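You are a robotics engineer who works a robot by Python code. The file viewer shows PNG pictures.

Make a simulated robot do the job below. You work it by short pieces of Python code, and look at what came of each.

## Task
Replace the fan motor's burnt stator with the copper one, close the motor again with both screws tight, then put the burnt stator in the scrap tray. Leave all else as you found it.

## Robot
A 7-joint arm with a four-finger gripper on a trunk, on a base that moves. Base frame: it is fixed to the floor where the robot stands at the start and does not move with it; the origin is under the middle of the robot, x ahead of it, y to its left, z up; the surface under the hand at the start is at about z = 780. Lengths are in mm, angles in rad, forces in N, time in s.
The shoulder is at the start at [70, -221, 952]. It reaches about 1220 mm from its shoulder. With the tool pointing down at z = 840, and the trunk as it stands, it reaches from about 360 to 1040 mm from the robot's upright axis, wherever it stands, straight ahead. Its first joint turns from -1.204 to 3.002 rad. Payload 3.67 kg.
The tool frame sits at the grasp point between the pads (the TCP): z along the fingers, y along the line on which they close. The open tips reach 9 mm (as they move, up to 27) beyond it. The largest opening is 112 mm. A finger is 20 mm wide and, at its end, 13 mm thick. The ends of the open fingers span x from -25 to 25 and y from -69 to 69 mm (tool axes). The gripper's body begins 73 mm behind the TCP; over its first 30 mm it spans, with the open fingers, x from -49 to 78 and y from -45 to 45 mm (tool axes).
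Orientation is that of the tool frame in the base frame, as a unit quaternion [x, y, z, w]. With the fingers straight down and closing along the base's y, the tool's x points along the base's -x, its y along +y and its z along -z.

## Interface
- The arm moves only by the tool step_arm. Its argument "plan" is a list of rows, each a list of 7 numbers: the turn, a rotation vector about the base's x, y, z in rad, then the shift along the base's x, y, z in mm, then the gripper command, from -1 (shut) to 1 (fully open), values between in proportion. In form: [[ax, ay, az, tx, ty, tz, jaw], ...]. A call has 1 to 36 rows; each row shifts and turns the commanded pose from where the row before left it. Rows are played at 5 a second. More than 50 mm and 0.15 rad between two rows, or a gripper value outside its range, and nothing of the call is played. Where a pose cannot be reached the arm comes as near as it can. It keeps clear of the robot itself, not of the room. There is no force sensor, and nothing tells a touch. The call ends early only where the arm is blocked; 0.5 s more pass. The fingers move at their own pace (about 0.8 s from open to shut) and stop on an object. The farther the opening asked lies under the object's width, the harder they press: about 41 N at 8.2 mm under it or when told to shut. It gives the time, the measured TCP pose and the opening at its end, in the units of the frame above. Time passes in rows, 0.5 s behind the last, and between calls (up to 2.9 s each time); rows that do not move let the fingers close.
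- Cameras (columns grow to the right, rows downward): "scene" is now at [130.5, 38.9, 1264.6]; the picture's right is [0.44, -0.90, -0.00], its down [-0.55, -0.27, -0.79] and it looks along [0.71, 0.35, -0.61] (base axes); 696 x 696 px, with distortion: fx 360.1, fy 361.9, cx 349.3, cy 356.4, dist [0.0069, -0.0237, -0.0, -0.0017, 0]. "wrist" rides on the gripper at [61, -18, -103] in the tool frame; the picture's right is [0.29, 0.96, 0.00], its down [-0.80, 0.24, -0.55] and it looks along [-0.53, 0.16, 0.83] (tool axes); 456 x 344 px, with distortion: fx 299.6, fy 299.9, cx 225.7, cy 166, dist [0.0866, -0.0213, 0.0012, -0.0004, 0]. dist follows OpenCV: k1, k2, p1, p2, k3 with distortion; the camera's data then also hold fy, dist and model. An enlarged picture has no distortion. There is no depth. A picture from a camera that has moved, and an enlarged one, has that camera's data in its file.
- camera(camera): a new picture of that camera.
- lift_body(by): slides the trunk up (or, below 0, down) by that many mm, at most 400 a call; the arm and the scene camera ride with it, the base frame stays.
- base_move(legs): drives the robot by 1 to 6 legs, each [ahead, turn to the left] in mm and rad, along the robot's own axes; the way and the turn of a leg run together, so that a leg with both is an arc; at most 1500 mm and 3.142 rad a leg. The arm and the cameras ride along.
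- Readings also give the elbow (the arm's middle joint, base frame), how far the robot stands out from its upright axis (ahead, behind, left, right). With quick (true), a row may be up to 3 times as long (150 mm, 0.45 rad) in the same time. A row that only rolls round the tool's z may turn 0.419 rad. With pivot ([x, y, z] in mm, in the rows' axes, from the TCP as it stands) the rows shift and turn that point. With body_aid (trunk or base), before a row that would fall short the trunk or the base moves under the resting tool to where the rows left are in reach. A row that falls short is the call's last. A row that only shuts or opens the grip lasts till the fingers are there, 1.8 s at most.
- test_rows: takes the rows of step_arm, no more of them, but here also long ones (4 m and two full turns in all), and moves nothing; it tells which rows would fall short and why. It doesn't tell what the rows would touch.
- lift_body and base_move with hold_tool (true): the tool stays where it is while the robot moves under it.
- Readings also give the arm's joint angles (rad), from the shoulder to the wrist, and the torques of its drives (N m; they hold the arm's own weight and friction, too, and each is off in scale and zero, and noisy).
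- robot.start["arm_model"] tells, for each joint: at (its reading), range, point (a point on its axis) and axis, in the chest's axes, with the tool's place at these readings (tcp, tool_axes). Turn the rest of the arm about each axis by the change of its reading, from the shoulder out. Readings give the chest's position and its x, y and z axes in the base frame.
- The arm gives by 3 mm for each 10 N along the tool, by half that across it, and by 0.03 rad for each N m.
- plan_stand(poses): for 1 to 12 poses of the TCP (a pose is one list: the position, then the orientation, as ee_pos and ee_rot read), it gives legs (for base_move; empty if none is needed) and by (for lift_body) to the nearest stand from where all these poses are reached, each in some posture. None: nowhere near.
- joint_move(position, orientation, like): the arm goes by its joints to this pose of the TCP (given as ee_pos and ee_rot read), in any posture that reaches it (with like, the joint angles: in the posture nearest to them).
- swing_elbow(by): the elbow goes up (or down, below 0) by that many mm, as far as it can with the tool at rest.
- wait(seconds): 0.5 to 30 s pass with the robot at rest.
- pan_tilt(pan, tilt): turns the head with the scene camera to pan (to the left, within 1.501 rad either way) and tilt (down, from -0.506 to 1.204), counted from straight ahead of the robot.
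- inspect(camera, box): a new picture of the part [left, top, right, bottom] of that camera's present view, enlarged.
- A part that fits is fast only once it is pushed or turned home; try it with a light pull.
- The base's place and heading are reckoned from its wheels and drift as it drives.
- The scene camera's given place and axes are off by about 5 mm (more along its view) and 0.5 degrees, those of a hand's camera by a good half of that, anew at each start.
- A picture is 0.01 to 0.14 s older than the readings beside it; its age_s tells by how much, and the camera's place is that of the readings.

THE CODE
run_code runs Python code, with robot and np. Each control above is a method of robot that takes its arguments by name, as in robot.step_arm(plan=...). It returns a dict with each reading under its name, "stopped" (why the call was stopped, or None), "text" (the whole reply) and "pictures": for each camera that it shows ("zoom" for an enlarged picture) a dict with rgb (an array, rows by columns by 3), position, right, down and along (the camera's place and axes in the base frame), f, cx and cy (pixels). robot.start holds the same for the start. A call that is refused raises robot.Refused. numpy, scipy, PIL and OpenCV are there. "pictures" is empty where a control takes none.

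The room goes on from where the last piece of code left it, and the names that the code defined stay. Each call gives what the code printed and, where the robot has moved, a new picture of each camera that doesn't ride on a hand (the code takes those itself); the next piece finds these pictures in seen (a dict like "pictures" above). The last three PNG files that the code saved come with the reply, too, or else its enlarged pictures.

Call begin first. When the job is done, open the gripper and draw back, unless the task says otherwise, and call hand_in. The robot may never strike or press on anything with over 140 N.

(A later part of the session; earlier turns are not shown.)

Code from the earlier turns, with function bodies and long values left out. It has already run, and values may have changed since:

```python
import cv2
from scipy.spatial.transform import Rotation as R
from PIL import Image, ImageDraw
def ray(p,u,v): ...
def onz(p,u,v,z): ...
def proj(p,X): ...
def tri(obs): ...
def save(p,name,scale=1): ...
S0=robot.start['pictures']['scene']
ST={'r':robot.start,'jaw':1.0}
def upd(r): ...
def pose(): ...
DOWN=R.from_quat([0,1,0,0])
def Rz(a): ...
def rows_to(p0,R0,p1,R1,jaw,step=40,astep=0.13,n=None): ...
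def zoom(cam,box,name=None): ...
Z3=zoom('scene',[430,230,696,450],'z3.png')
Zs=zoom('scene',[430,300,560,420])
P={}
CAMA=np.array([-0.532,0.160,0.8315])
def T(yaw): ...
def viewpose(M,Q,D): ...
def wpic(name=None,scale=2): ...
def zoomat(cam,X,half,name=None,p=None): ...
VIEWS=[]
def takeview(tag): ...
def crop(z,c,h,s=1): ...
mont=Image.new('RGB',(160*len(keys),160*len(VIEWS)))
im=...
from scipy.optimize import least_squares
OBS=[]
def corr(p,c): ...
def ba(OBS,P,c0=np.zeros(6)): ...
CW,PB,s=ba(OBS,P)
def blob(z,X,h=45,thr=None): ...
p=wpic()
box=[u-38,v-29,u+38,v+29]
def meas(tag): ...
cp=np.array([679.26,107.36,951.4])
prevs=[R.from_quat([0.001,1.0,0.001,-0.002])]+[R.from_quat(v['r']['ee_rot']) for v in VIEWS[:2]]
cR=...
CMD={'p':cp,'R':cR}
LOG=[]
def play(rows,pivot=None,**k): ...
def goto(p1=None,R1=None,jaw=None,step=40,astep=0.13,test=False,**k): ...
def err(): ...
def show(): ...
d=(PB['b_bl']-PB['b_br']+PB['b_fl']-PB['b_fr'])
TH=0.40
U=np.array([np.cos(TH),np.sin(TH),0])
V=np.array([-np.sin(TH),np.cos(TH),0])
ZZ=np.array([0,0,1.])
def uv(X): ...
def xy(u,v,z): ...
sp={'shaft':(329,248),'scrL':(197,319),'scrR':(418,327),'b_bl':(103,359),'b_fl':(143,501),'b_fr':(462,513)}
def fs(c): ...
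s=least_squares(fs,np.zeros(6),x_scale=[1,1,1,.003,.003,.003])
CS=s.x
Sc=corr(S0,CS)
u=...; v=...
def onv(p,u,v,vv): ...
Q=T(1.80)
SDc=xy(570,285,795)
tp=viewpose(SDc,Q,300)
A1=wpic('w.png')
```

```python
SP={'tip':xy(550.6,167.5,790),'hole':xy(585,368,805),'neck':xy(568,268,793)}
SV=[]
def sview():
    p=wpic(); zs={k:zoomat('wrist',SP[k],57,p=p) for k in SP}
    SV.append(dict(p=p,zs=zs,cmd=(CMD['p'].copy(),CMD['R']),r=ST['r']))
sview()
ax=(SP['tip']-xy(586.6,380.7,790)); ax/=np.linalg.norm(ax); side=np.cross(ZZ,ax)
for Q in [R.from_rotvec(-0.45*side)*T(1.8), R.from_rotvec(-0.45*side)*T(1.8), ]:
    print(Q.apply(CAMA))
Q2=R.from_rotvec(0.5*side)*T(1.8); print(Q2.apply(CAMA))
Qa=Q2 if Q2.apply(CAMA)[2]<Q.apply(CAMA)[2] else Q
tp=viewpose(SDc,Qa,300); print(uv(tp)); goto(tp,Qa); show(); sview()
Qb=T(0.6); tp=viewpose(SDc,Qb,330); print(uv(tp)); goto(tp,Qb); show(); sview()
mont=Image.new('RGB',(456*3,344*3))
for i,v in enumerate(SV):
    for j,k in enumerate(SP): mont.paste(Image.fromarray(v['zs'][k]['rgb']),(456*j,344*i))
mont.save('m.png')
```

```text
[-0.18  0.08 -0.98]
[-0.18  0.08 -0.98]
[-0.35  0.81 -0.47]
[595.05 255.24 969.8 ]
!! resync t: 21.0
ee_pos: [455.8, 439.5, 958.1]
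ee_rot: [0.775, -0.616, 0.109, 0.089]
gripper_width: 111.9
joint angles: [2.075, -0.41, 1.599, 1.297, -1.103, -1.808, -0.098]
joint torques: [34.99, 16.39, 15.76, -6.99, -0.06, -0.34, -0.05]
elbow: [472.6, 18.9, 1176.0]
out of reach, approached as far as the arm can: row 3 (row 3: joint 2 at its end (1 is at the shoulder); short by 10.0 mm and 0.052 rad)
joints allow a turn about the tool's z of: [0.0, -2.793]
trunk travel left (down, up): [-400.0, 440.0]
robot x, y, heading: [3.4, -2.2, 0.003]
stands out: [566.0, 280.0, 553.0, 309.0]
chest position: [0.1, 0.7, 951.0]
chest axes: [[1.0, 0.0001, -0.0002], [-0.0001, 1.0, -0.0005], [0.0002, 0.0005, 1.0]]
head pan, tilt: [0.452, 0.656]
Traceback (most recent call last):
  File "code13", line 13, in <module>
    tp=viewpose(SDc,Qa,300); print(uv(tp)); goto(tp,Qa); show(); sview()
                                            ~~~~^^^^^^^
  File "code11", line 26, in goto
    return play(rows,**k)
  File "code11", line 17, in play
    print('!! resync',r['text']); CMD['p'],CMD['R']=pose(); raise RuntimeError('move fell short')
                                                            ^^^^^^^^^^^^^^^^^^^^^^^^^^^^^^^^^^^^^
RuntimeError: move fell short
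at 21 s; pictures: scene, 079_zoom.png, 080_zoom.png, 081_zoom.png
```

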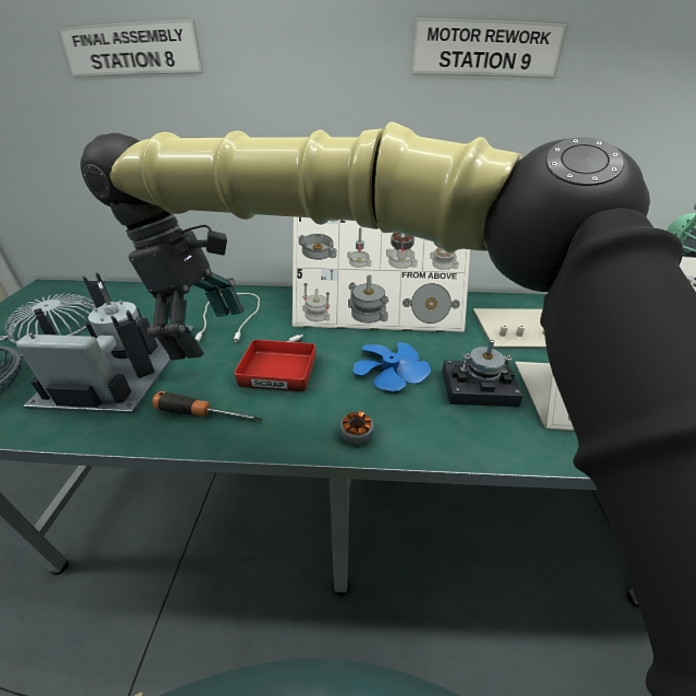

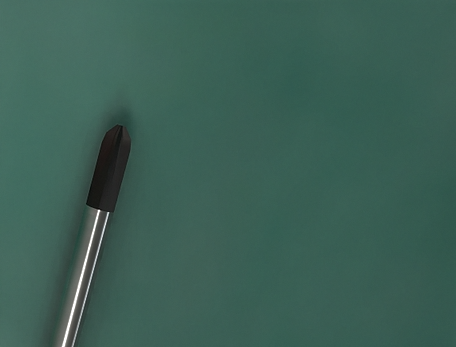

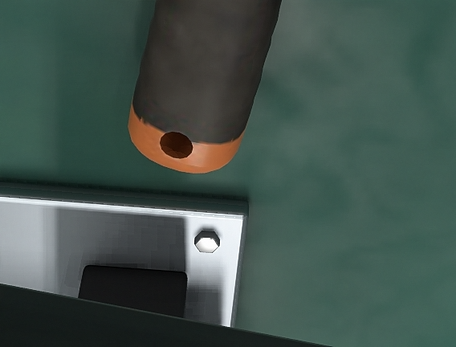

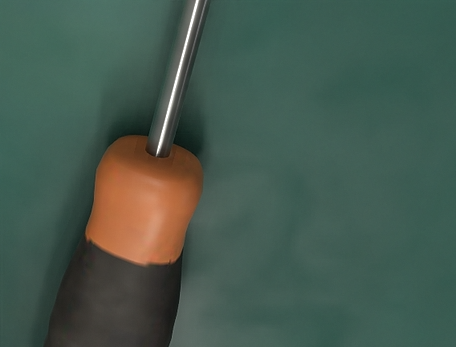

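```python
def goto(p1=None,R1=None,jaw=None,step=40,astep=0.13,test=False,check=True,**k):
    p0,R0=CMD['p'],CMD['R']
    if p1 is None: p1=p0
    if R1 is None: R1=R0
    if jaw is None: jaw=ST['jaw']
    rows=rows_to(p0,R0,p1,R1,jaw,step,astep)
    if test or (check and (np.linalg.norm(p1-p0)>15 or (R1*R0.inv()).magnitude()>0.05)):
        t=robot.test_rows(plan=rows_to(p0,R0,p1,R1,jaw,n=min(36,len(rows))))['text']
        if test: return t
        if not t.startswith('every row is in reach'): raise RuntimeError('not in reach: '+t)
    return play(rows,**k)
sview()
Qb=T(0.6); tp=viewpose(SDc,Qb,330); print(uv(tp)); goto(tp,Qb); show(); sview()
mont=Image.new('RGB',(456*3,344*3))
for i,v in enumerate(SV):
    for j,k in enumerate(SP): mont.paste(Image.fromarray(v['zs'][k]['rgb']),(456*j,344*i))
mont.save('m.png')
```

```text
[464.64 228.13 966.39]
t 23.5 cmd [339.12 391.06 966.4 ] err [1.08 1.64 1.9 ] mrad [ 3. -3.  1.] w 111.9 
  q [2.328, -0.229, 1.548, 1.712, -0.852, -1.302, 1.232] tau [28.07, 18.56, 14.57, -11.52, 0.11, 0.0, -0.08] elbow [432.5, -66.1, 1295.0] chest z 952.0
at 23 s; pictures: scene, m.png
```

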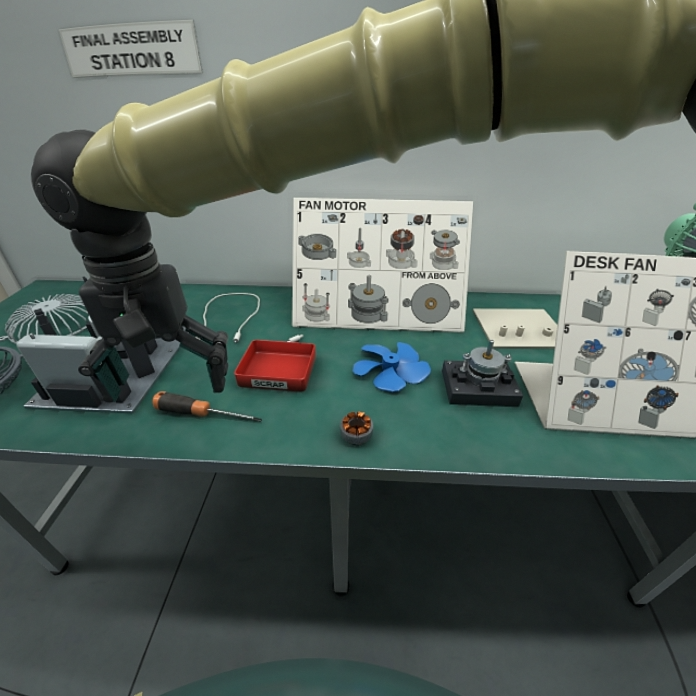

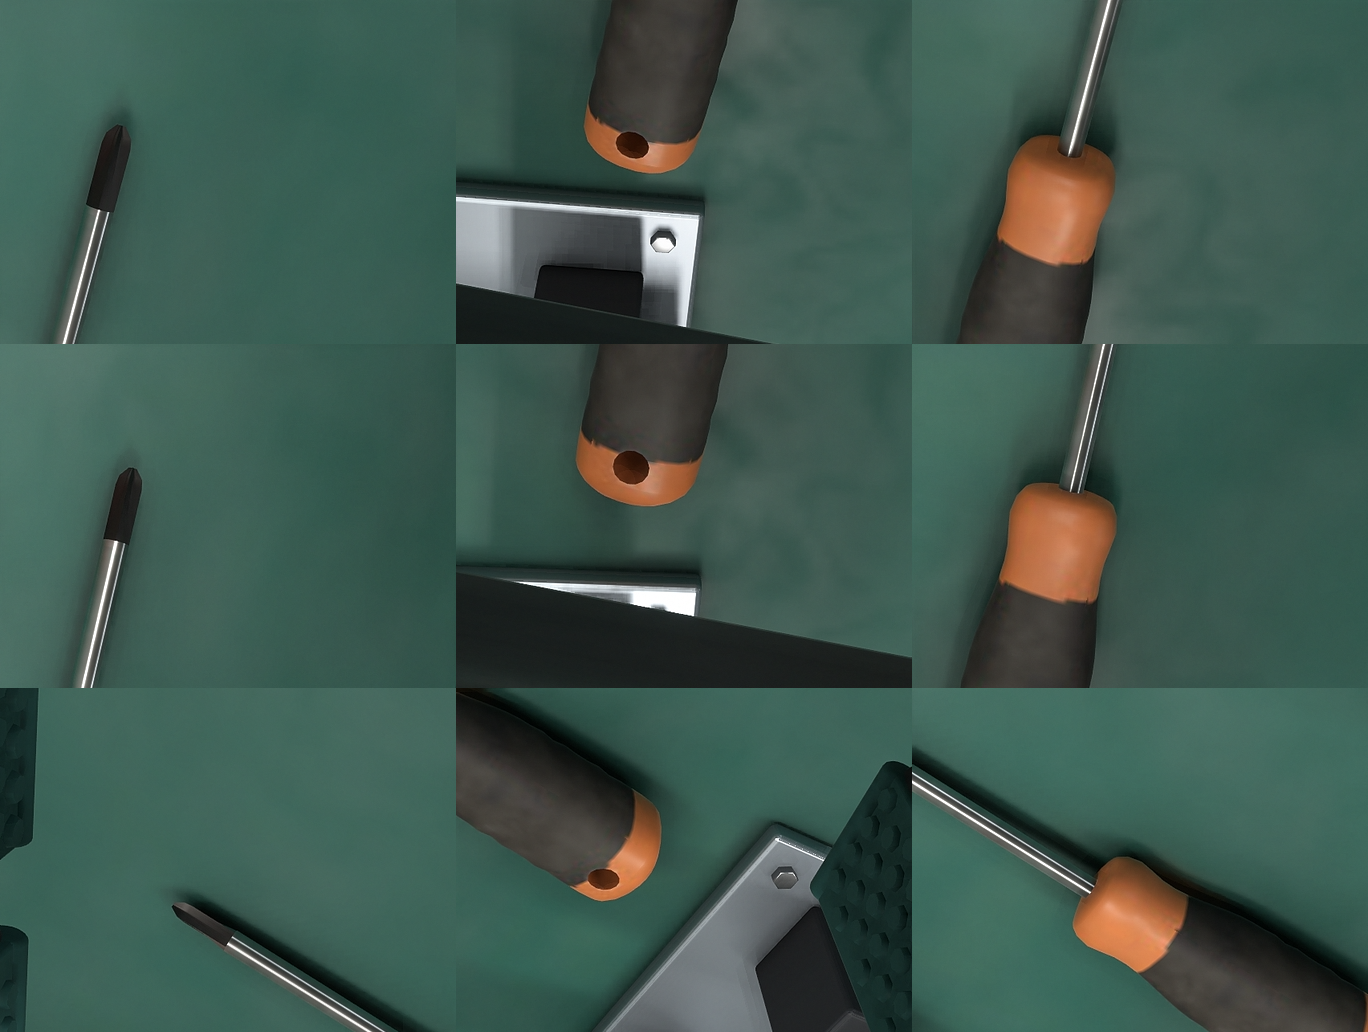

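```python
pk=[dict(tip=(120,125),hole=(632,145),neck=(1071,154),sb=(663,243),junc=(100,208)),
    dict(tip=(132,468),hole=(631,467),neck=(1074,492),junc=(114,541)),
    dict(tip=(173,906),hole=(603,879),neck=(1090,891),sb=(785,878),junc=(229,941))]
col={'tip':0,'junc':0,'hole':1,'sb':1,'neck':2}; zk=['tip','hole','neck']
for i,d in enumerate(pk):
    for k,(x,y) in d.items(): OBS.append((k,SV[i]['zs'][zk[col[k]]],x-456*col[k],y-344*i))
P.update(PB); P.update(SP); P['sb']=xy(570,420,790); P['junc']=xy(552,180,790)
def ba2(OBS,P):
    ks=sorted({o[0] for o in OBS}); vs=sorted({tuple(o[1]['position']) for o in OBS})
    nk=len(ks); nv=len(vs)
    def f(x):
        c=x[:6]; X={k:x[6+3*i:9+3*i] for i,k in enumerate(ks)}; E=x[6+3*nk:].reshape(nv,6); res=[]
        for k,z,u,v in OBS:
            q=corr(z,c+E[vs.index(tuple(z['position']))]); d=np.linalg.norm(X[k]-q['position'])
            res+=list((proj(q,X[k])-[u,v])*d/z['f']/0.25)
        return np.r_[res,c[:3]/2.5,c[3:]/0.004,(E[:,:3]/0.6).ravel(),(E[:,3:]/0.002).ravel()]
    x0=np.r_[np.zeros(6),np.concatenate([P[k] for k in ks]),np.zeros(6*nv)]
    sc=np.r_[1,1,1,.003,.003,.003,np.ones(3*nk),np.tile([1,1,1,.003,.003,.003],nv)]
    s=least_squares(f,x0,x_scale=sc)
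    sd=np.sqrt(np.diag(np.linalg.inv(s.jac.T@s.jac)))
    print('cam',s.x[:3],s.x[3:6]*1000,'sd',sd[:3],sd[3:6]*1000,'rms',np.sqrt(np.mean(s.fun[:2*len(OBS)]**2))*0.25)
    Pn={k:s.x[6+3*i:9+3*i] for i,k in enumerate(ks)}
    for i,k in enumerate(ks): print(k,Pn[k],'uv',uv(Pn[k]),'sd',sd[6+3*i:9+3*i])
    return s.x[:6],Pn
CW,PB=ba2(OBS,P)
```

```text
cam [ 2.17  1.41 -0.17] [-1.08  2.92  0.74] sd [0.87 1.55 2.23] [2.98 2.75 3.49] rms 0.11687798989642931
b_bl [739.87 110.48 814.31] uv [ 724.49 -186.36  814.31] sd [0.91 0.89 3.17]
b_br [783.73   9.51 813.75] uv [ 725.56 -296.44  813.75] sd [1.16 0.84 3.1 ]
b_fl [666.62  78.65 812.79] uv [ 644.62 -187.15  812.79] sd [0.86 0.76 3.04]
b_fr [710.29 -22.33 813.46] uv [ 645.53 -297.17  813.46] sd [0.81 1.03 3.04]
hole [413.03 554.68 814.34] uv [596.43 350.05 814.34] sd [0.78 1.27 2.76]
junc [456.75 387.28 789.8 ] uv [571.51 178.84 789.8 ] sd [0.94 1.14 2.77]
neck [433.2  469.63 796.36] uv [581.89 263.86 796.36] sd [0.77 0.88 2.78]
sb [378.55 606.8  793.16] uv [584.97 411.49 793.16] sd [0.93 1.8  3.03]
scrL [709.87  78.8  863.4 ] uv [ 684.52 -203.85  863.4 ] sd [0.71 0.69 2.67]
scrR [739.91   9.42 863.94] uv [ 685.17 -279.46  863.94] sd [0.8  0.78 2.65]
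shaft [724.98  43.87 895.36] uv [ 684.83 -241.91  895.36] sd [0.7  0.64 2.46]
tip [460.98 372.21 788.56] uv [569.53 163.32 788.56] sd [0.98 1.24 2.78]
at 23 s; pictures: none, as the robot has not moved
```

```python
goto(xy(500,100,1000),T(-1.17)); show()
FP={}
for j in [1.0,0.3,-0.1,-0.45,-0.82,-1.0]:
    play([[0,0,0,0,0,0,j]]); play([[0,0,0,0,0,0,j]])
    FP[j]=dict(w=ST['r']['gripper_width'],p=wpic(),s=zoomat('scene',CMD['p']+[0,0,40],70),r=ST['r']); print(j,FP[j]['w'])
ims=[FP[j]['p']['rgb'] for j in FP]
Image.fromarray(np.vstack([np.hstack(ims[:3]),np.hstack(ims[3:])])).save('m.png')
ims=[cv2.resize(FP[j]['s']['rgb'],(456,456),interpolation=cv2.INTER_AREA) for j in FP]
Image.fromarray(np.vstack([np.hstack(ims[:3]),np.hstack(ims[3:])])).save('m2.png')
```

```text
t 26.7 cmd [ 421.59  286.82 1000.  ] err [-1.59  3.58  1.8 ] mrad [-6.  2. -2.] w 111.9 
  q [2.667, -0.086, 1.194, 1.805, -0.456, -1.121, 2.545] tau [24.99, 17.66, 7.71, -15.16, -0.03, -0.01, -0.08] elbow [318.0, -142.7, 1404.6] chest z 952.4
1.0 111.9
0.3 72.5
-0.1 49.9
-0.45 30.7
-0.82 9.4
-1.0 0.0
at 32 s; pictures: scene, m.png, m2.png
```

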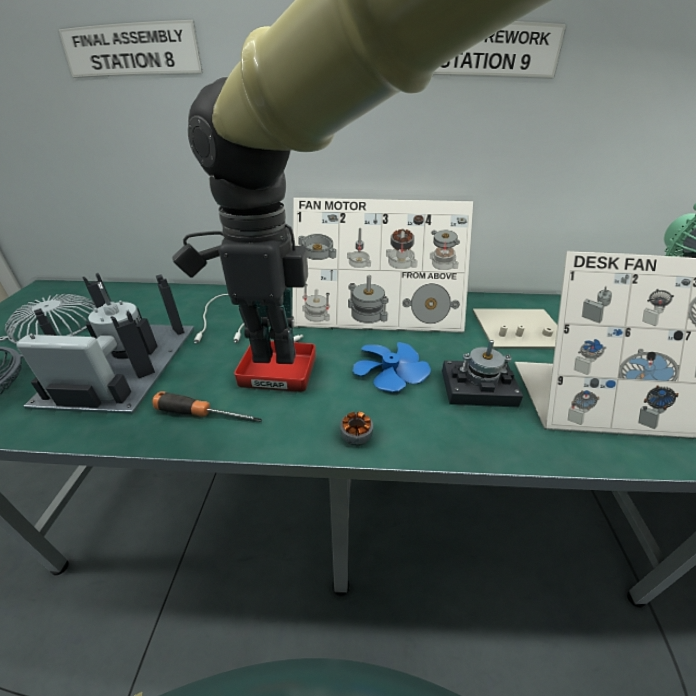

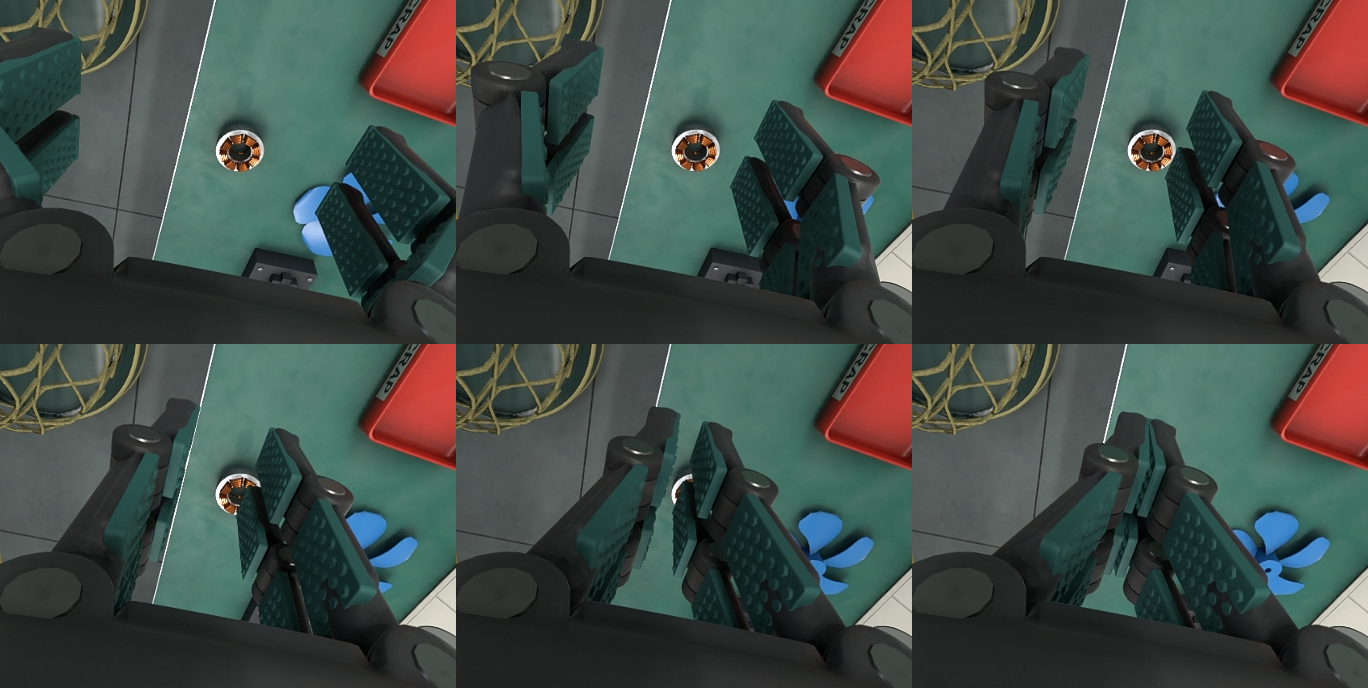

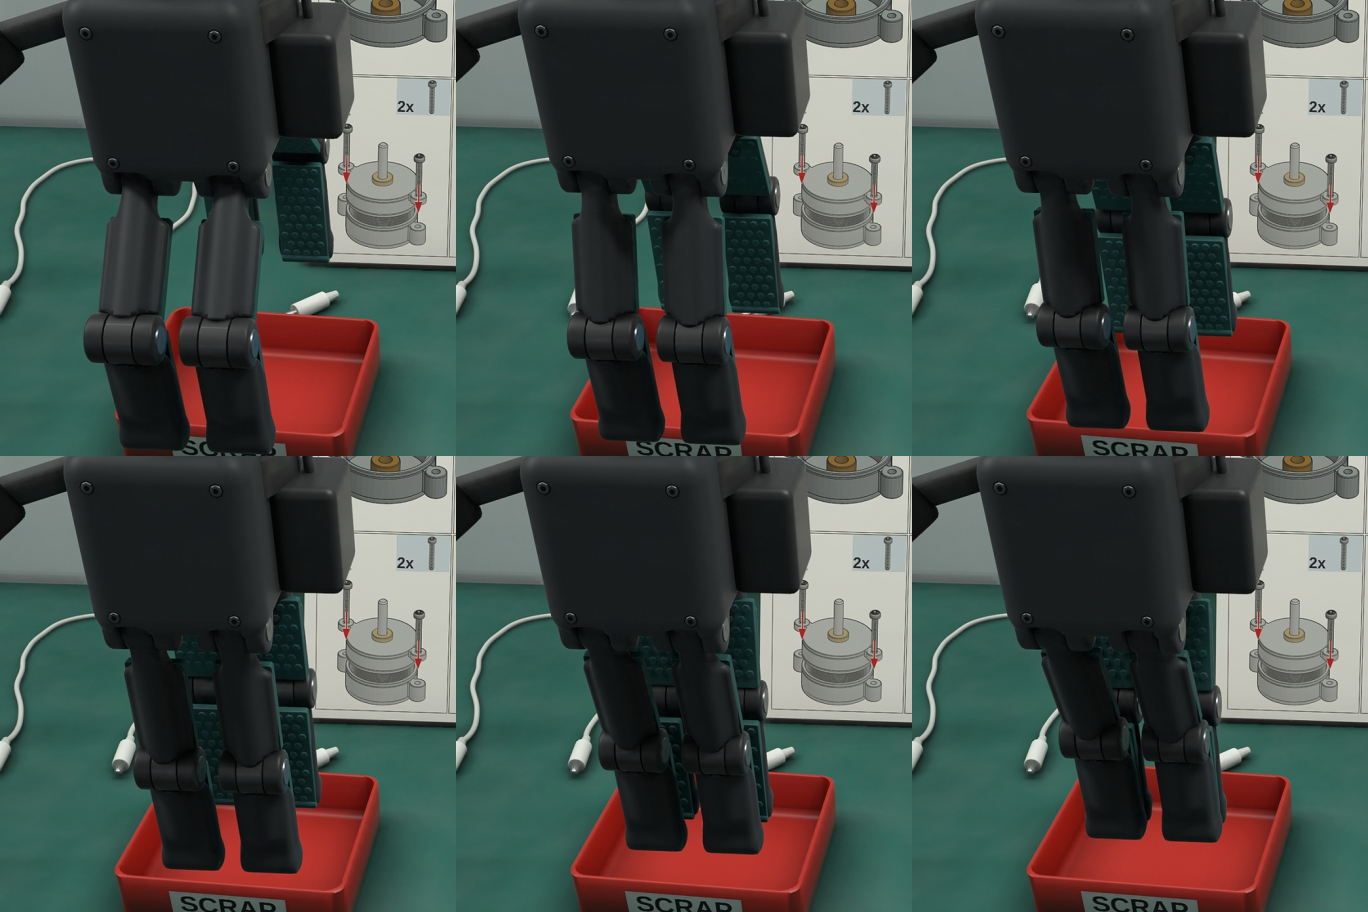

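```python
p=FP[1.0]['p']; r=FP[1.0]['r']; Qr=R.from_quat(r['ee_rot'])
Bw=np.stack([p['right'],p['down'],p['along']],1)
print('cam axes in tool',np.round(Qr.inv().as_matrix()@Bw,4).T.tolist(),Qr.inv().apply(p['position']-np.array(r['ee_pos'])))
acc=[];accp=[]
for v in VIEWS+SV+list(FP.values()):
    Qr=R.from_quat(v['r']['ee_rot']); pp=v['p']; acc.append(Qr.inv().as_matrix()@np.stack([pp['right'],pp['down'],pp['along']],1)); accp.append(Qr.inv().apply(pp['position']-np.array(v['r']['ee_pos'])))
BT=R.from_matrix(np.mean(acc,0)).as_matrix(); CT=np.mean(accp,0); print(np.round(BT.T,4).tolist(),CT,np.std(accp,0))
def toolcam(z):
    q=dict(z); q['position']=CT; q['right'],q['down'],q['along']=BT.T; return q
ZF={}
for j in [1.0,0.3,-0.45,-0.82]:
    play([[0,0,0,0,0,0,j]]); play([[0,0,0,0,0,0,j]]); w=ST['r']['gripper_width']
    zt={1.0:9,0.3:21,-0.45:26,-0.82:27}[j]; pc=toolcam(wpic())
    ZF[j]=(w,[zoomat('wrist',[0,s*w/2,zt],95,p=pc) for s in (-1,1)])
mont=Image.new('RGB',(456*4,344*2))
for i,j in enumerate(ZF):
    for k in (0,1): mont.paste(Image.fromarray(ZF[j][1][k]['rgb']),(456*i,344*k))
mont.crop((0,0,912,688)).save('m.png'); mont.crop((912,0,1824,688)).save('m2.png'); print([ZF[j][0] for j in ZF])
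```

```text
cam axes in tool [[0.288, 0.9576, -0.0009], [-0.7965, 0.2391, -0.5554], [-0.5317, 0.1607, 0.8315]] [  60.13  -17.63 -102.97]
[[0.2878, 0.9577, 0.0005], [-0.7967, 0.2397, -0.5548], [-0.5315, 0.1593, 0.832]] [  60.08  -17.98 -103.24] [1.29 0.77 0.85]
[111.4, 72.6, 30.5, 10.7]
at 37 s; pictures: scene, m.png, m2.png
```

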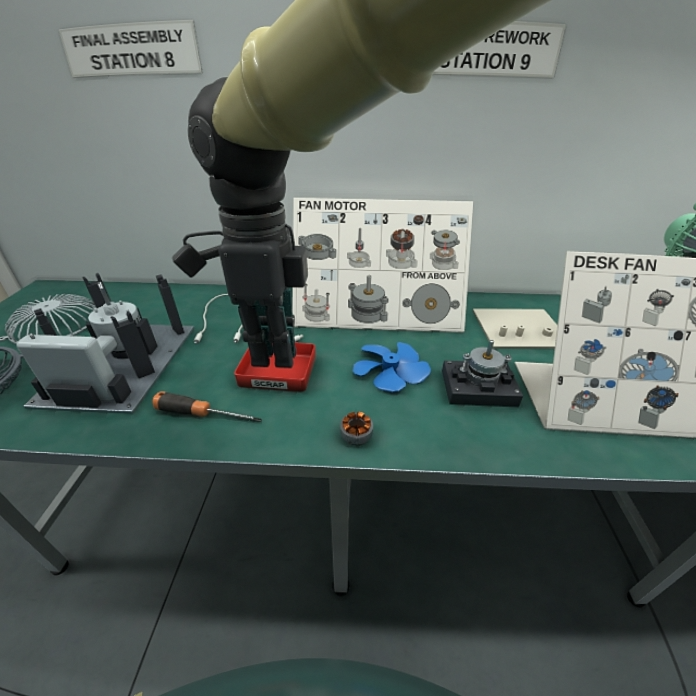

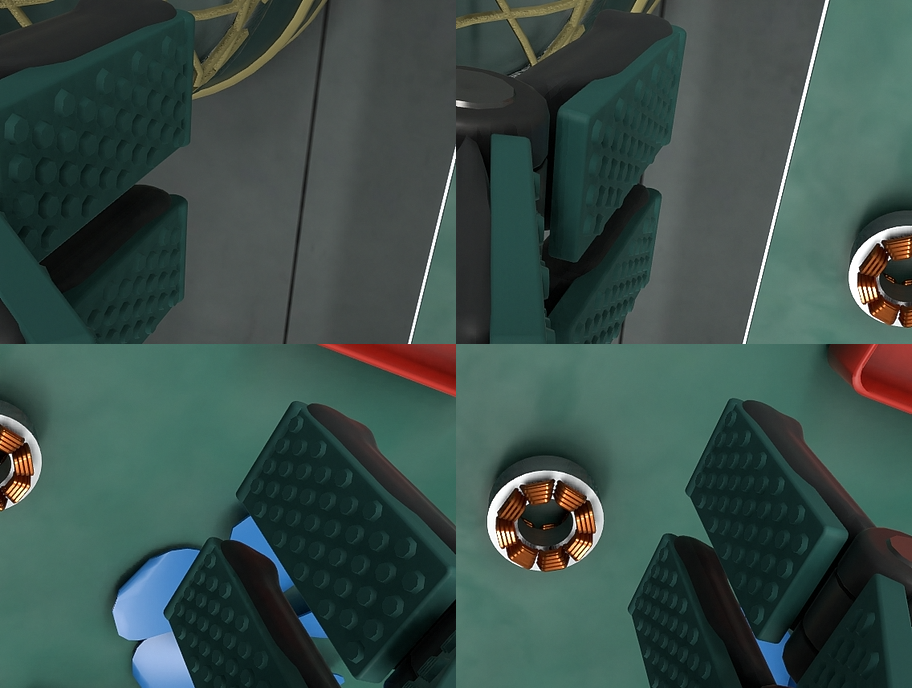

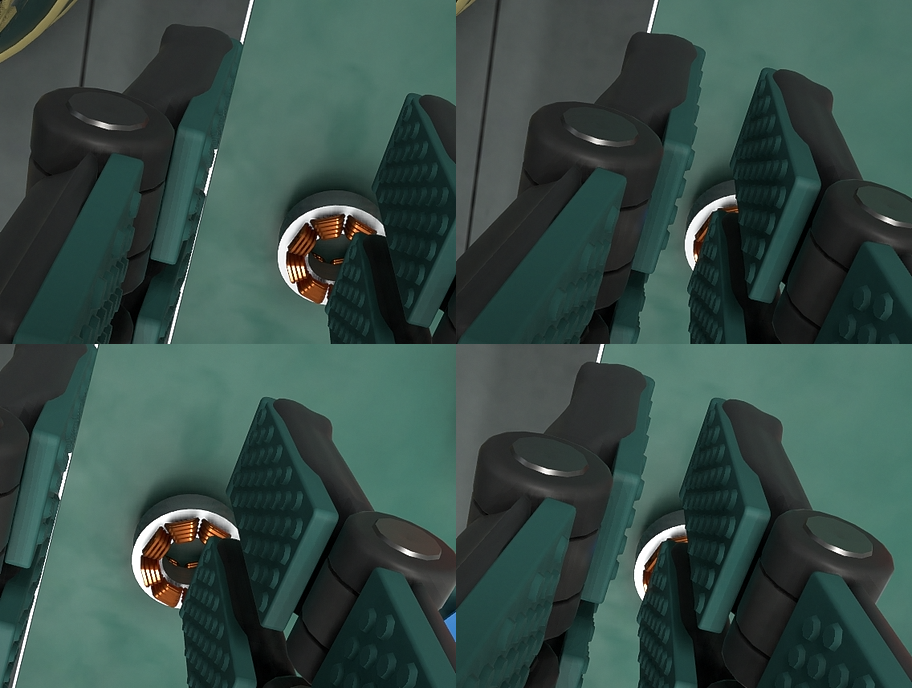

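```python
fp={1.0:([(193,14),(190,141),(187,197),(184,298)],[(296,402),(236,494),(208,539),(163,611)],0),
0.3:([(685,29),(669,140),(660,191),(648,281)],[(730,399),(686,490),(663,534),(628,608)],456),
-0.45:([(243,43)],[(262,398),(226,487),(207,539),(181,613)],0),
-0.82:([(704,48)],[(712,398),(680,488),(665,540),(645,612)],456)}
def ff(x):
    c=x[:6]; a,b,dl=x[6:9]; zt=x[9:13]; res=[]
    for i,j in enumerate(fp):
        w=ZF[j][0]
        for k,sg in enumerate((-1,1)):
            q=corr(toolcam(ZF[j][1][k]),c)
            for xx,(u,v) in zip([a,b,-b,-a],fp[j][k]):
                res+=list((proj(q,[xx,sg*(w/2+dl),zt[i]])-[u-fp[j][2],v-344*k])/1.5)
    return np.r_[res,c[:3]/2.5,c[3:]/0.004,(a-24.5)/0.5,(b-5.3)/0.5,(dl-0.5)/0.7,(zt[0]-8.6)/0.5,(zt[3]-26.6)/0.6]
s=least_squares(ff,np.r_[np.zeros(6),24.5,5.3,0.5,9,21,26,27],x_scale=np.r_[1,1,1,.003,.003,.003,np.ones(7)])
sd=np.sqrt(np.diag(np.linalg.inv(s.jac.T@s.jac)))
print(s.x[:3],s.x[3:6]*1000,s.x[6:],'\nsd',sd[:3],sd[3:6]*1000,sd[6:]); print(s.fun)
CF=s.x[:6]
```

```text
[2.73 0.62 0.37] [ 1.29 -0.63 -0.13] [24.67  5.39  0.27  8.52 22.   26.03 26.72] 
sd [0.49 0.52 0.51] [3.36 3.24 1.43] [0.11 0.09 0.12 0.41 0.46 0.53 0.44]
[ 0.81  0.93 -0.48 -0.66 -0.07  2.33 -0.58 -1.59 -1.8  -0.01  0.38 -0.23  0.34  0.    0.43  0.33  0.24  0.72 -0.15 -0.46  0.4   1.45 -0.28 -1.31
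  0.5  -0.28  0.19 -0.4   0.76  0.44  0.34 -0.37 -0.56 -0.16  0.82 -0.55  0.69  2.33  1.33 -1.33 -0.68 -0.8   0.07 -0.45  1.   -1.77  0.59  1.63
 -0.24 -1.47 -4.32  1.27  1.09  0.25  0.15  0.32 -0.16 -0.03  0.35  0.18 -0.33 -0.16  0.2 ]
at 37 s; pictures: none, as the robot has not moved
```

```python
CAMc=corr(toolcam(FP[1.0]['p']),CF)
CPT=np.array(CAMc['position']); BTc=np.stack([CAMc['right'],CAMc['down'],CAMc['along']],1)
def wc(z):  # corrected wrist picture in base frame
    c=CF.copy(); c[:3]+=BT.T@(CT-np.array([60.6,-18,-103.2])); return corr(z,c)
def tc(z):  # wrist picture in the tool frame
    q=dict(z); q['position']=CPT; q['right'],q['down'],q['along']=BTc.T; return q
for p,pts_ in [(A1,[(717/2,0),(539/2,563/2)]),(FP[1.0]['p'],[(215,0),(153,261)])]:
    for u,v in pts_: print(uv(onz(wc(p),u,v,785)))
print('stator',uv(onz(wc(FP[1.0]['p']),240,151,810)))
def jw(w): return w/56.0-1
SD0=dict(neck=PB['neck'].copy(),tip=PB['tip'].copy())
axs=(SD0['neck']-SD0['tip']); axs/=np.linalg.norm(axs)
G=SD0['neck']+62*axs; YS=np.arctan2(-axs[1],-axs[0])+np.pi; print(uv(G),YS)
goto(xy(540,200,1000),T(0.5),jaw=jw(62))
goto(np.r_[G[:2],900],T(YS)); show()
print(goto(np.r_[G[:2],816],test=True))
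p=wpic(); im=Image.fromarray(p['rgb']).resize((912,688),Image.BICUBIC); dr=ImageDraw.Draw(im)
for X in [G,SD0['neck'],PB['hole']]:
    u,v=proj(wc(p),X)*2; dr.ellipse([u-3,v-3,u+3,v+3],outline='yellow')
im.save('w.png')
```

```text
[486.97 133.38 785.  ]
[482.64 474.88 785.  ]
[483.82 131.85 785.  ]
[ 487.91 -250.16  785.  ]
stator [551.38  -0.87 810.  ]
[589.43 325.22 801.12] 1.8485080404246639
Traceback (most recent call last):
  File "code19", line 16, in <module>
    goto(np.r_[G[:2],900],T(YS)); show()
    ~~~~^^^^^^^^^^^^^^^^^^^^^^^^
  File "code14", line 11, in goto
    if not t.startswith('every row is in reach'): raise RuntimeError('not in reach: '+t)
                                                  ^^^^^^^^^^^^^^^^^^^^^^^^^^^^^^^^^^^^^^
RuntimeError: not in reach: would fall short: row 9, 10, 11 (row 9: joint 2 at its end (1 is at the shoulder); short by 16.0 mm and 0.122 rad; no clear posture reaches the last pose from here; it does with the tool turned by [0.244, 0.07, 0.0] rad about the base axes; with body_aid the robot looks for a place from which the rows are in reach)
at 40 s; pictures: scene
```

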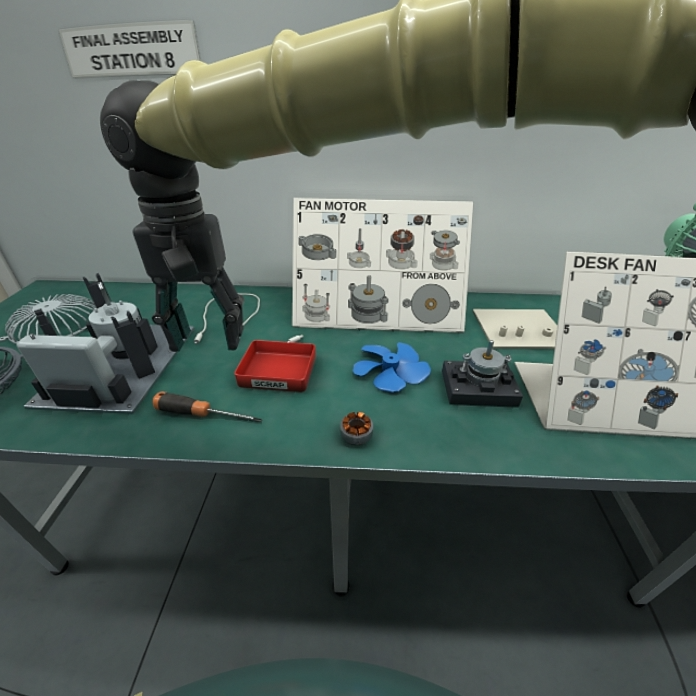

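```python
ims=[]
for pan,tilt in [(1.45,1.1),(0.3,1.2),(-1.45,1.1),(-1.45,0.4)]:
    upd(robot.pan_tilt(pan=pan,tilt=tilt)); ims.append(robot.camera(camera='scene')['pictures']['scene']['rgb'])
Image.fromarray(np.vstack([np.hstack(ims[:2]),np.hstack(ims[2:])])).save('m.png')
upd(robot.pan_tilt(pan=0.452,tilt=0.656)); show()
```

```text
t 49.0 cmd [ 419.49  394.5  1000.  ] err [-0.69  3.1   0.7 ] mrad [ 0. -2.  1.] w 62.3 
  q [2.307, -0.206, 1.506, 1.571, -0.838, -1.386, 1.178] tau [32.43, 17.03, 14.42, -11.12, 0.02, 0.07, -0.06] elbow [441.9, -76.0, 1287.8] chest z 952.9
at 49 s; pictures: scene, m.png
```

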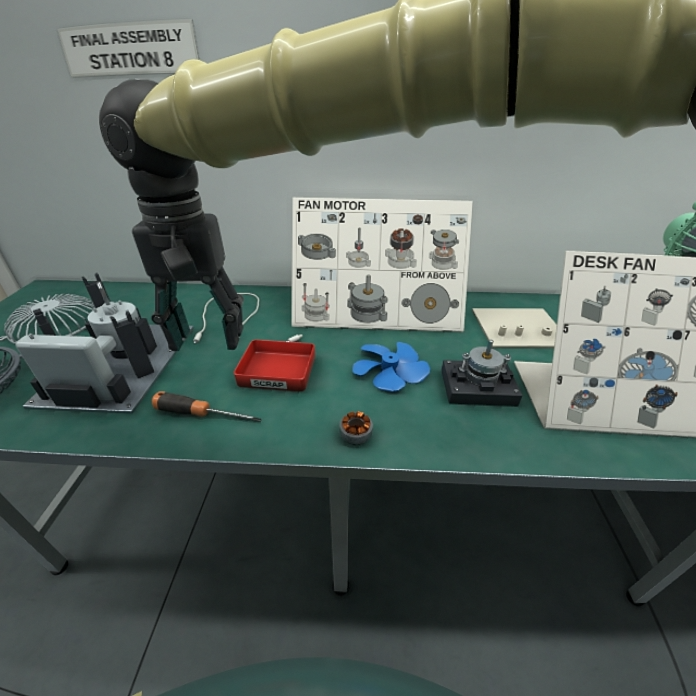

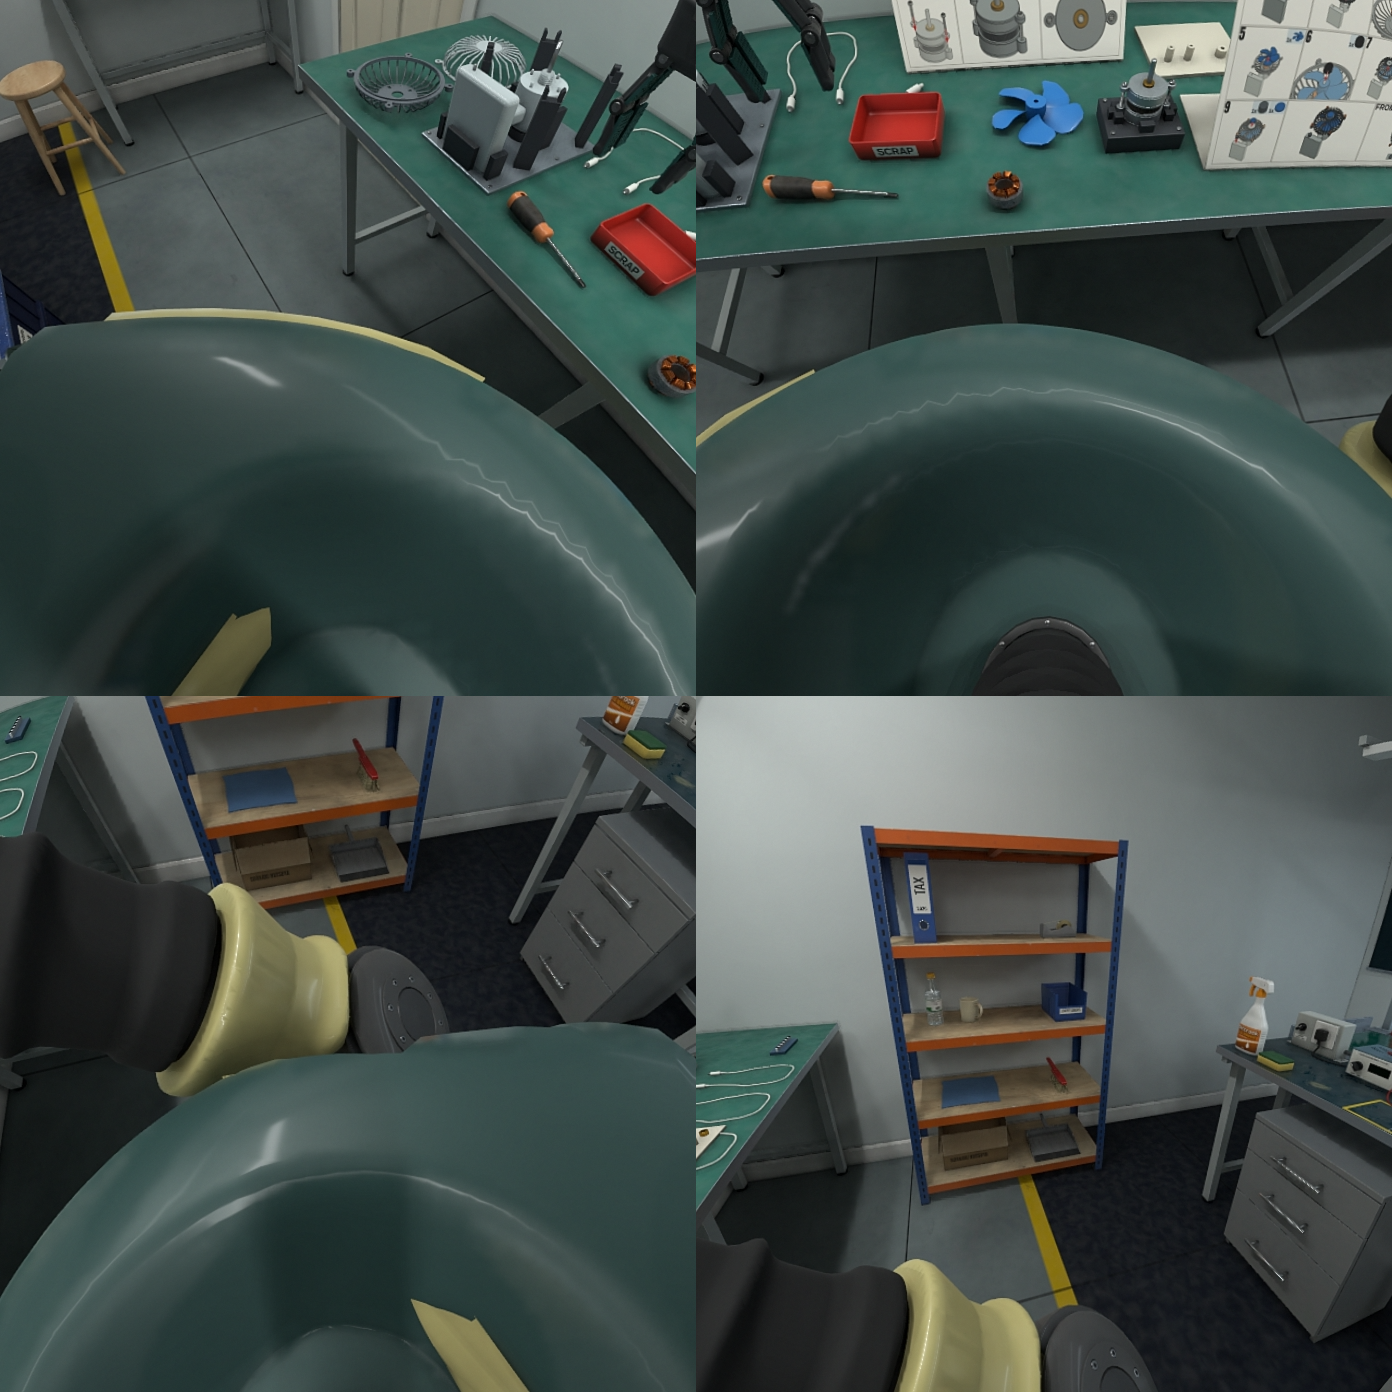

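```python
print('coil',onz(wc(A1),430,30,150),onz(wc(FP[1.0]['p']),110,30,150))
CMD['p']=CMD['p']+np.array([-0.4,2.7,1.2])
goto([480,0,1100],T(0.0)); show()
def body(fn,**k):
    # a base or trunk move: carry the commanded pose along
    r0=ST['r']; e0=err(); r=upd(fn(**k)); p,Q=pose()
    CMD['p'],CMD['R']=p,Q; print(r['robot x, y, heading'],r['chest position']); return r
r=body(robot.base_move,legs=[[0,0.40]]); print(r['text'])
PP=[]
for pan,tilt in [(1.5,0.75),(-1.5,0.6)]:
    upd(robot.pan_tilt(pan=pan,tilt=tilt)); PP.append(robot.camera(camera='scene')['pictures']['scene'])
Image.fromarray(np.hstack([p['rgb'] for p in PP])).save('m.png')
upd(robot.pan_tilt(pan=0.05,tilt=0.656)); show()
```

```text
coil [-60.57 204.75 150.  ] [230.75  -3.84 150.  ]
t 51.8 cmd [ 480.   -0. 1100.] err [-2.8 -0.5  0.6] mrad [-2. -0.  8.] w 62.3 
  q [2.47, 0.559, 1.389, 2.021, -0.759, -1.55, 1.374] tau [29.79, -4.9, 12.95, -12.46, 0.07, 0.04, -0.08] elbow [360.3, -464.2, 1306.3] chest z 952.5
[-0.5, 0.3, 0.403] [1.0, -0.3, 951.6]
t: 53.6
ee_pos: [439.7, 187.9, 1099.9]
ee_rot: [-0.205, 0.979, -0.002, 0.0]
gripper_width: 62.3
joint angles: [2.47, 0.559, 1.388, 2.021, -0.759, -1.552, 1.372]
joint torques: [29.34, -4.74, 13.14, -12.38, 0.05, 0.05, -0.13]
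elbow: [516.4, -286.0, 1305.9]
trunk travel left (down, up): [-400.0, 440.0]
robot x, y, heading: [-0.5, 0.3, 0.403]
stands out: [528.0, 280.0, 300.0, 548.0]
chest position: [1.0, -0.3, 951.6]
chest axes: [[0.9188, 0.3947, -0.0003], [-0.3947, 0.9188, 0.0001], [0.0003, 0.0, 1.0]]
head pan, tilt: [0.45, 0.658]
t 60.4 cmd [ 439.7  187.9 1099.9] err [-0.4 -0.8  0.8] mrad [ 0. -0. -2.] w 62.3 
  q [2.47, 0.559, 1.388, 2.021, -0.759, -1.552, 1.372] tau [29.64, -5.13, 12.7, -11.83, 0.1, -0.01, -0.08] elbow [516.4, -286.0, 1305.9] chest z 951.6
at 60 s; pictures: scene, m.png
```

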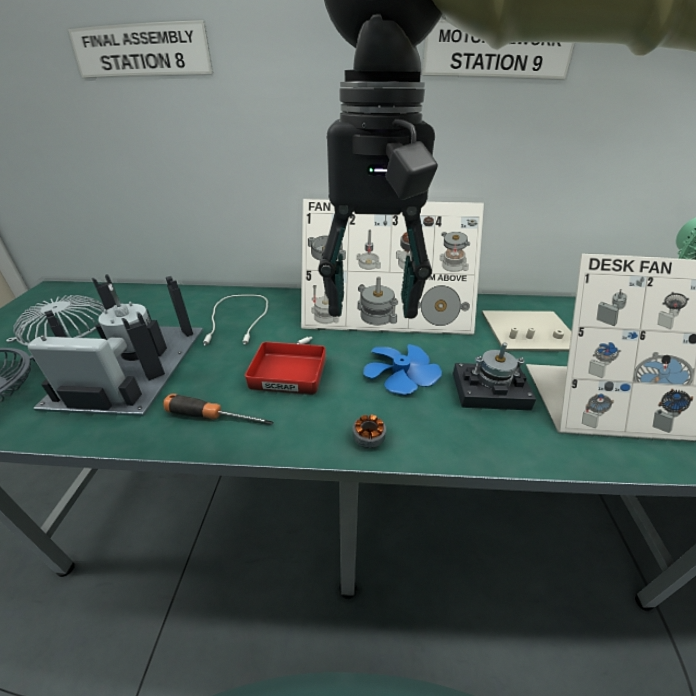

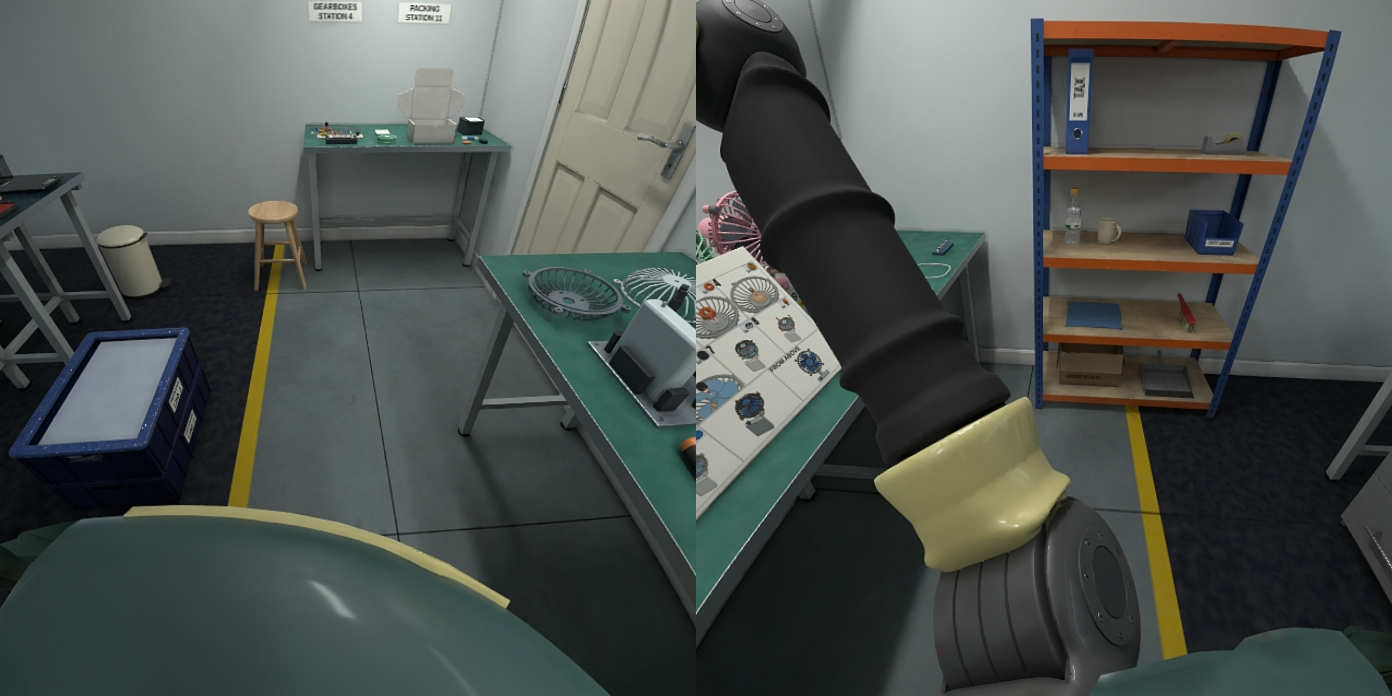

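```python
print('crate',uv(onz(PP[0],178,503,0)),'drawer',uv(onz(PP[1],1343-696,520,0)),'leg',uv(onz(PP[1],1333-696,478,0)),'leg2',uv(onz(PP[0],22,385,0)))
LOG.clear()
def recal(n=6):
    L=LOG[-n:]; dp=np.mean([np.array(l[2])-l[0] for l in L],0); dr=np.mean([(R.from_quat(l[3])*l[1].inv()).as_rotvec() for l in L],0)
    CMD['p']=CMD['p']+dp; CMD['R']=R.from_rotvec(dr)*CMD['R']; LOG.clear(); print('recal',dp,dr*1000,len(L))
goto(xy(540,150,1020),T(0.9)); show()
goto(xy(570,280,980),T(1.5)); show()
goto(np.r_[G[:2],930],T(YS)); show()
goto(np.r_[G[:2],890],T(YS)); show()
recal()
goto(np.r_[G[:2],890],T(YS)); show()
print(goto(np.r_[G[:2],816],test=True))
def mark(p,Xs,name,scale=2,col='yellow'):
    im=Image.fromarray(p['rgb']); im=im.resize((int(im.width*scale),int(im.height*scale)),Image.BICUBIC); dr=ImageDraw.Draw(im)
    for X in Xs:
        u,v=(proj(p,X)+0.5)*scale-0.5; dr.ellipse([u-2,v-2,u+2,v+2],outline=col)
    im.save(name)
mark(wc(wpic()),[G,SD0['neck'],PB['hole']],'w.png')
```

```text
crate [-513.29  708.77    0.  ] drawer [-1012.02  -935.96     0.  ] leg [-1080.04 -1132.1      0.  ] leg2 [-1415.67  1334.68     0.  ]
t 61.8 cmd [ 438.96  348.45 1020.  ] err [ 0.44 -0.95 -1.2 ] mrad [-2.  4.  2.] w 62.3 
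  q [2.26, 0.272, 1.417, 1.838, -0.913, -1.459, 0.977] tau [37.35, 2.47, 15.17, -10.22, 0.01, 0.09, -0.05] elbow [557.1, -114.8, 1272.8] chest z 951.7
t 63.2 cmd [415.97 479.87 980.  ] err [-0.97 -0.57  0.8 ] mrad [-4.  2.  1.] w 62.3 
  q [2.107, 0.028, 1.494, 1.595, -1.031, -1.51, 0.431] tau [41.91, 7.02, 17.21, -8.55, 0.03, 0.08, -0.09] elbow [554.2, 20.8, 1216.2] chest z 951.9
t 64.3 cmd [416.26 529.08 930.  ] err [-1.26 -0.28  4.5 ] mrad [ 4.  2. -1.] w 62.3 
  q [2.014, -0.054, 1.494, 1.51, -1.121, -1.501, 0.087] tau [43.13, 8.42, 17.82, -6.57, -0.02, 0.17, 0.02] elbow [554.6, 67.5, 1172.0] chest z 951.9
t 65.2 cmd [416.26 529.08 890.  ] err [ 1.54 -0.78  1.2 ] mrad [ 3.  0. -2.] w 62.3 
  q [1.984, -0.054, 1.454, 1.539, -1.152, -1.452, 0.101] tau [43.47, 7.61, 17.79, -6.76, -0.14, 0.2, -0.09] elbow [563.4, 68.9, 1154.8] chest z 950.7
recal [-0.06 -0.64  1.32] [0.22 1.89 0.07] 4
t 66.3 cmd [416.26 529.08 890.  ] err [0.84 0.82 0.1 ] mrad [ 3.  0. -2.] w 62.3 
  q [1.983, -0.056, 1.45, 1.539, -1.152, -1.449, 0.103] tau [42.97, 7.45, 18.29, -7.09, 0.08, 0.04, -0.06] elbow [561.8, 70.6, 1150.6] chest z 950.6
every row is in reach
at 66 s; pictures: scene, w.png
```

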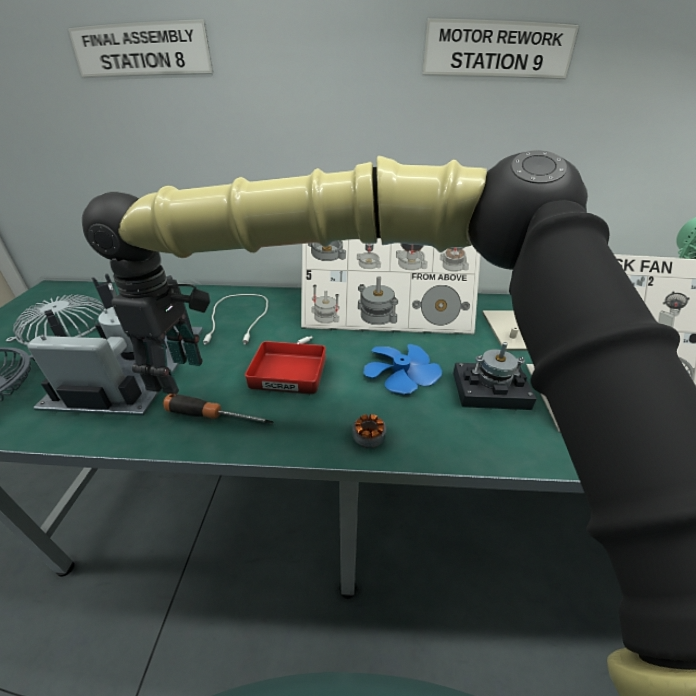

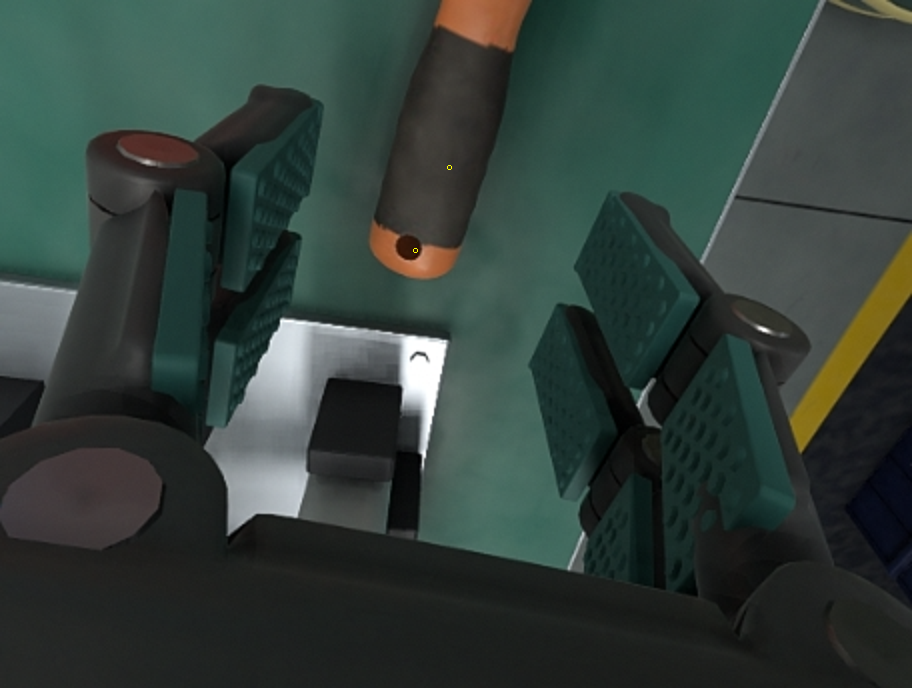

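```python
p=wc(wpic()); h=onz(p,408/2,247/2,814.3); dG=h-PB['hole']; print(uv(dG)); G2=G+dG
goto(np.r_[G2[:2],840]); goto(np.r_[G2[:2],817],step=15); show()
p=wpic('w.png'); zoomat('scene',G2,58,'z1.png')
```

```text
[ 2.46 -0.72 -0.04]
t 67.9 cmd [418.8  529.37 817.  ] err [ 1.1   0.73 -1.9 ] mrad [ 3.  0. -2.] w 62.3 
  q [1.915, -0.065, 1.382, 1.569, -1.22, -1.368, 0.124] tau [44.95, 6.34, 19.05, -4.94, 0.1, 0.06, -0.1] elbow [570.1, 80.2, 1122.4] chest z 951.2
at 68 s; pictures: scene, w.png, z1.png
```

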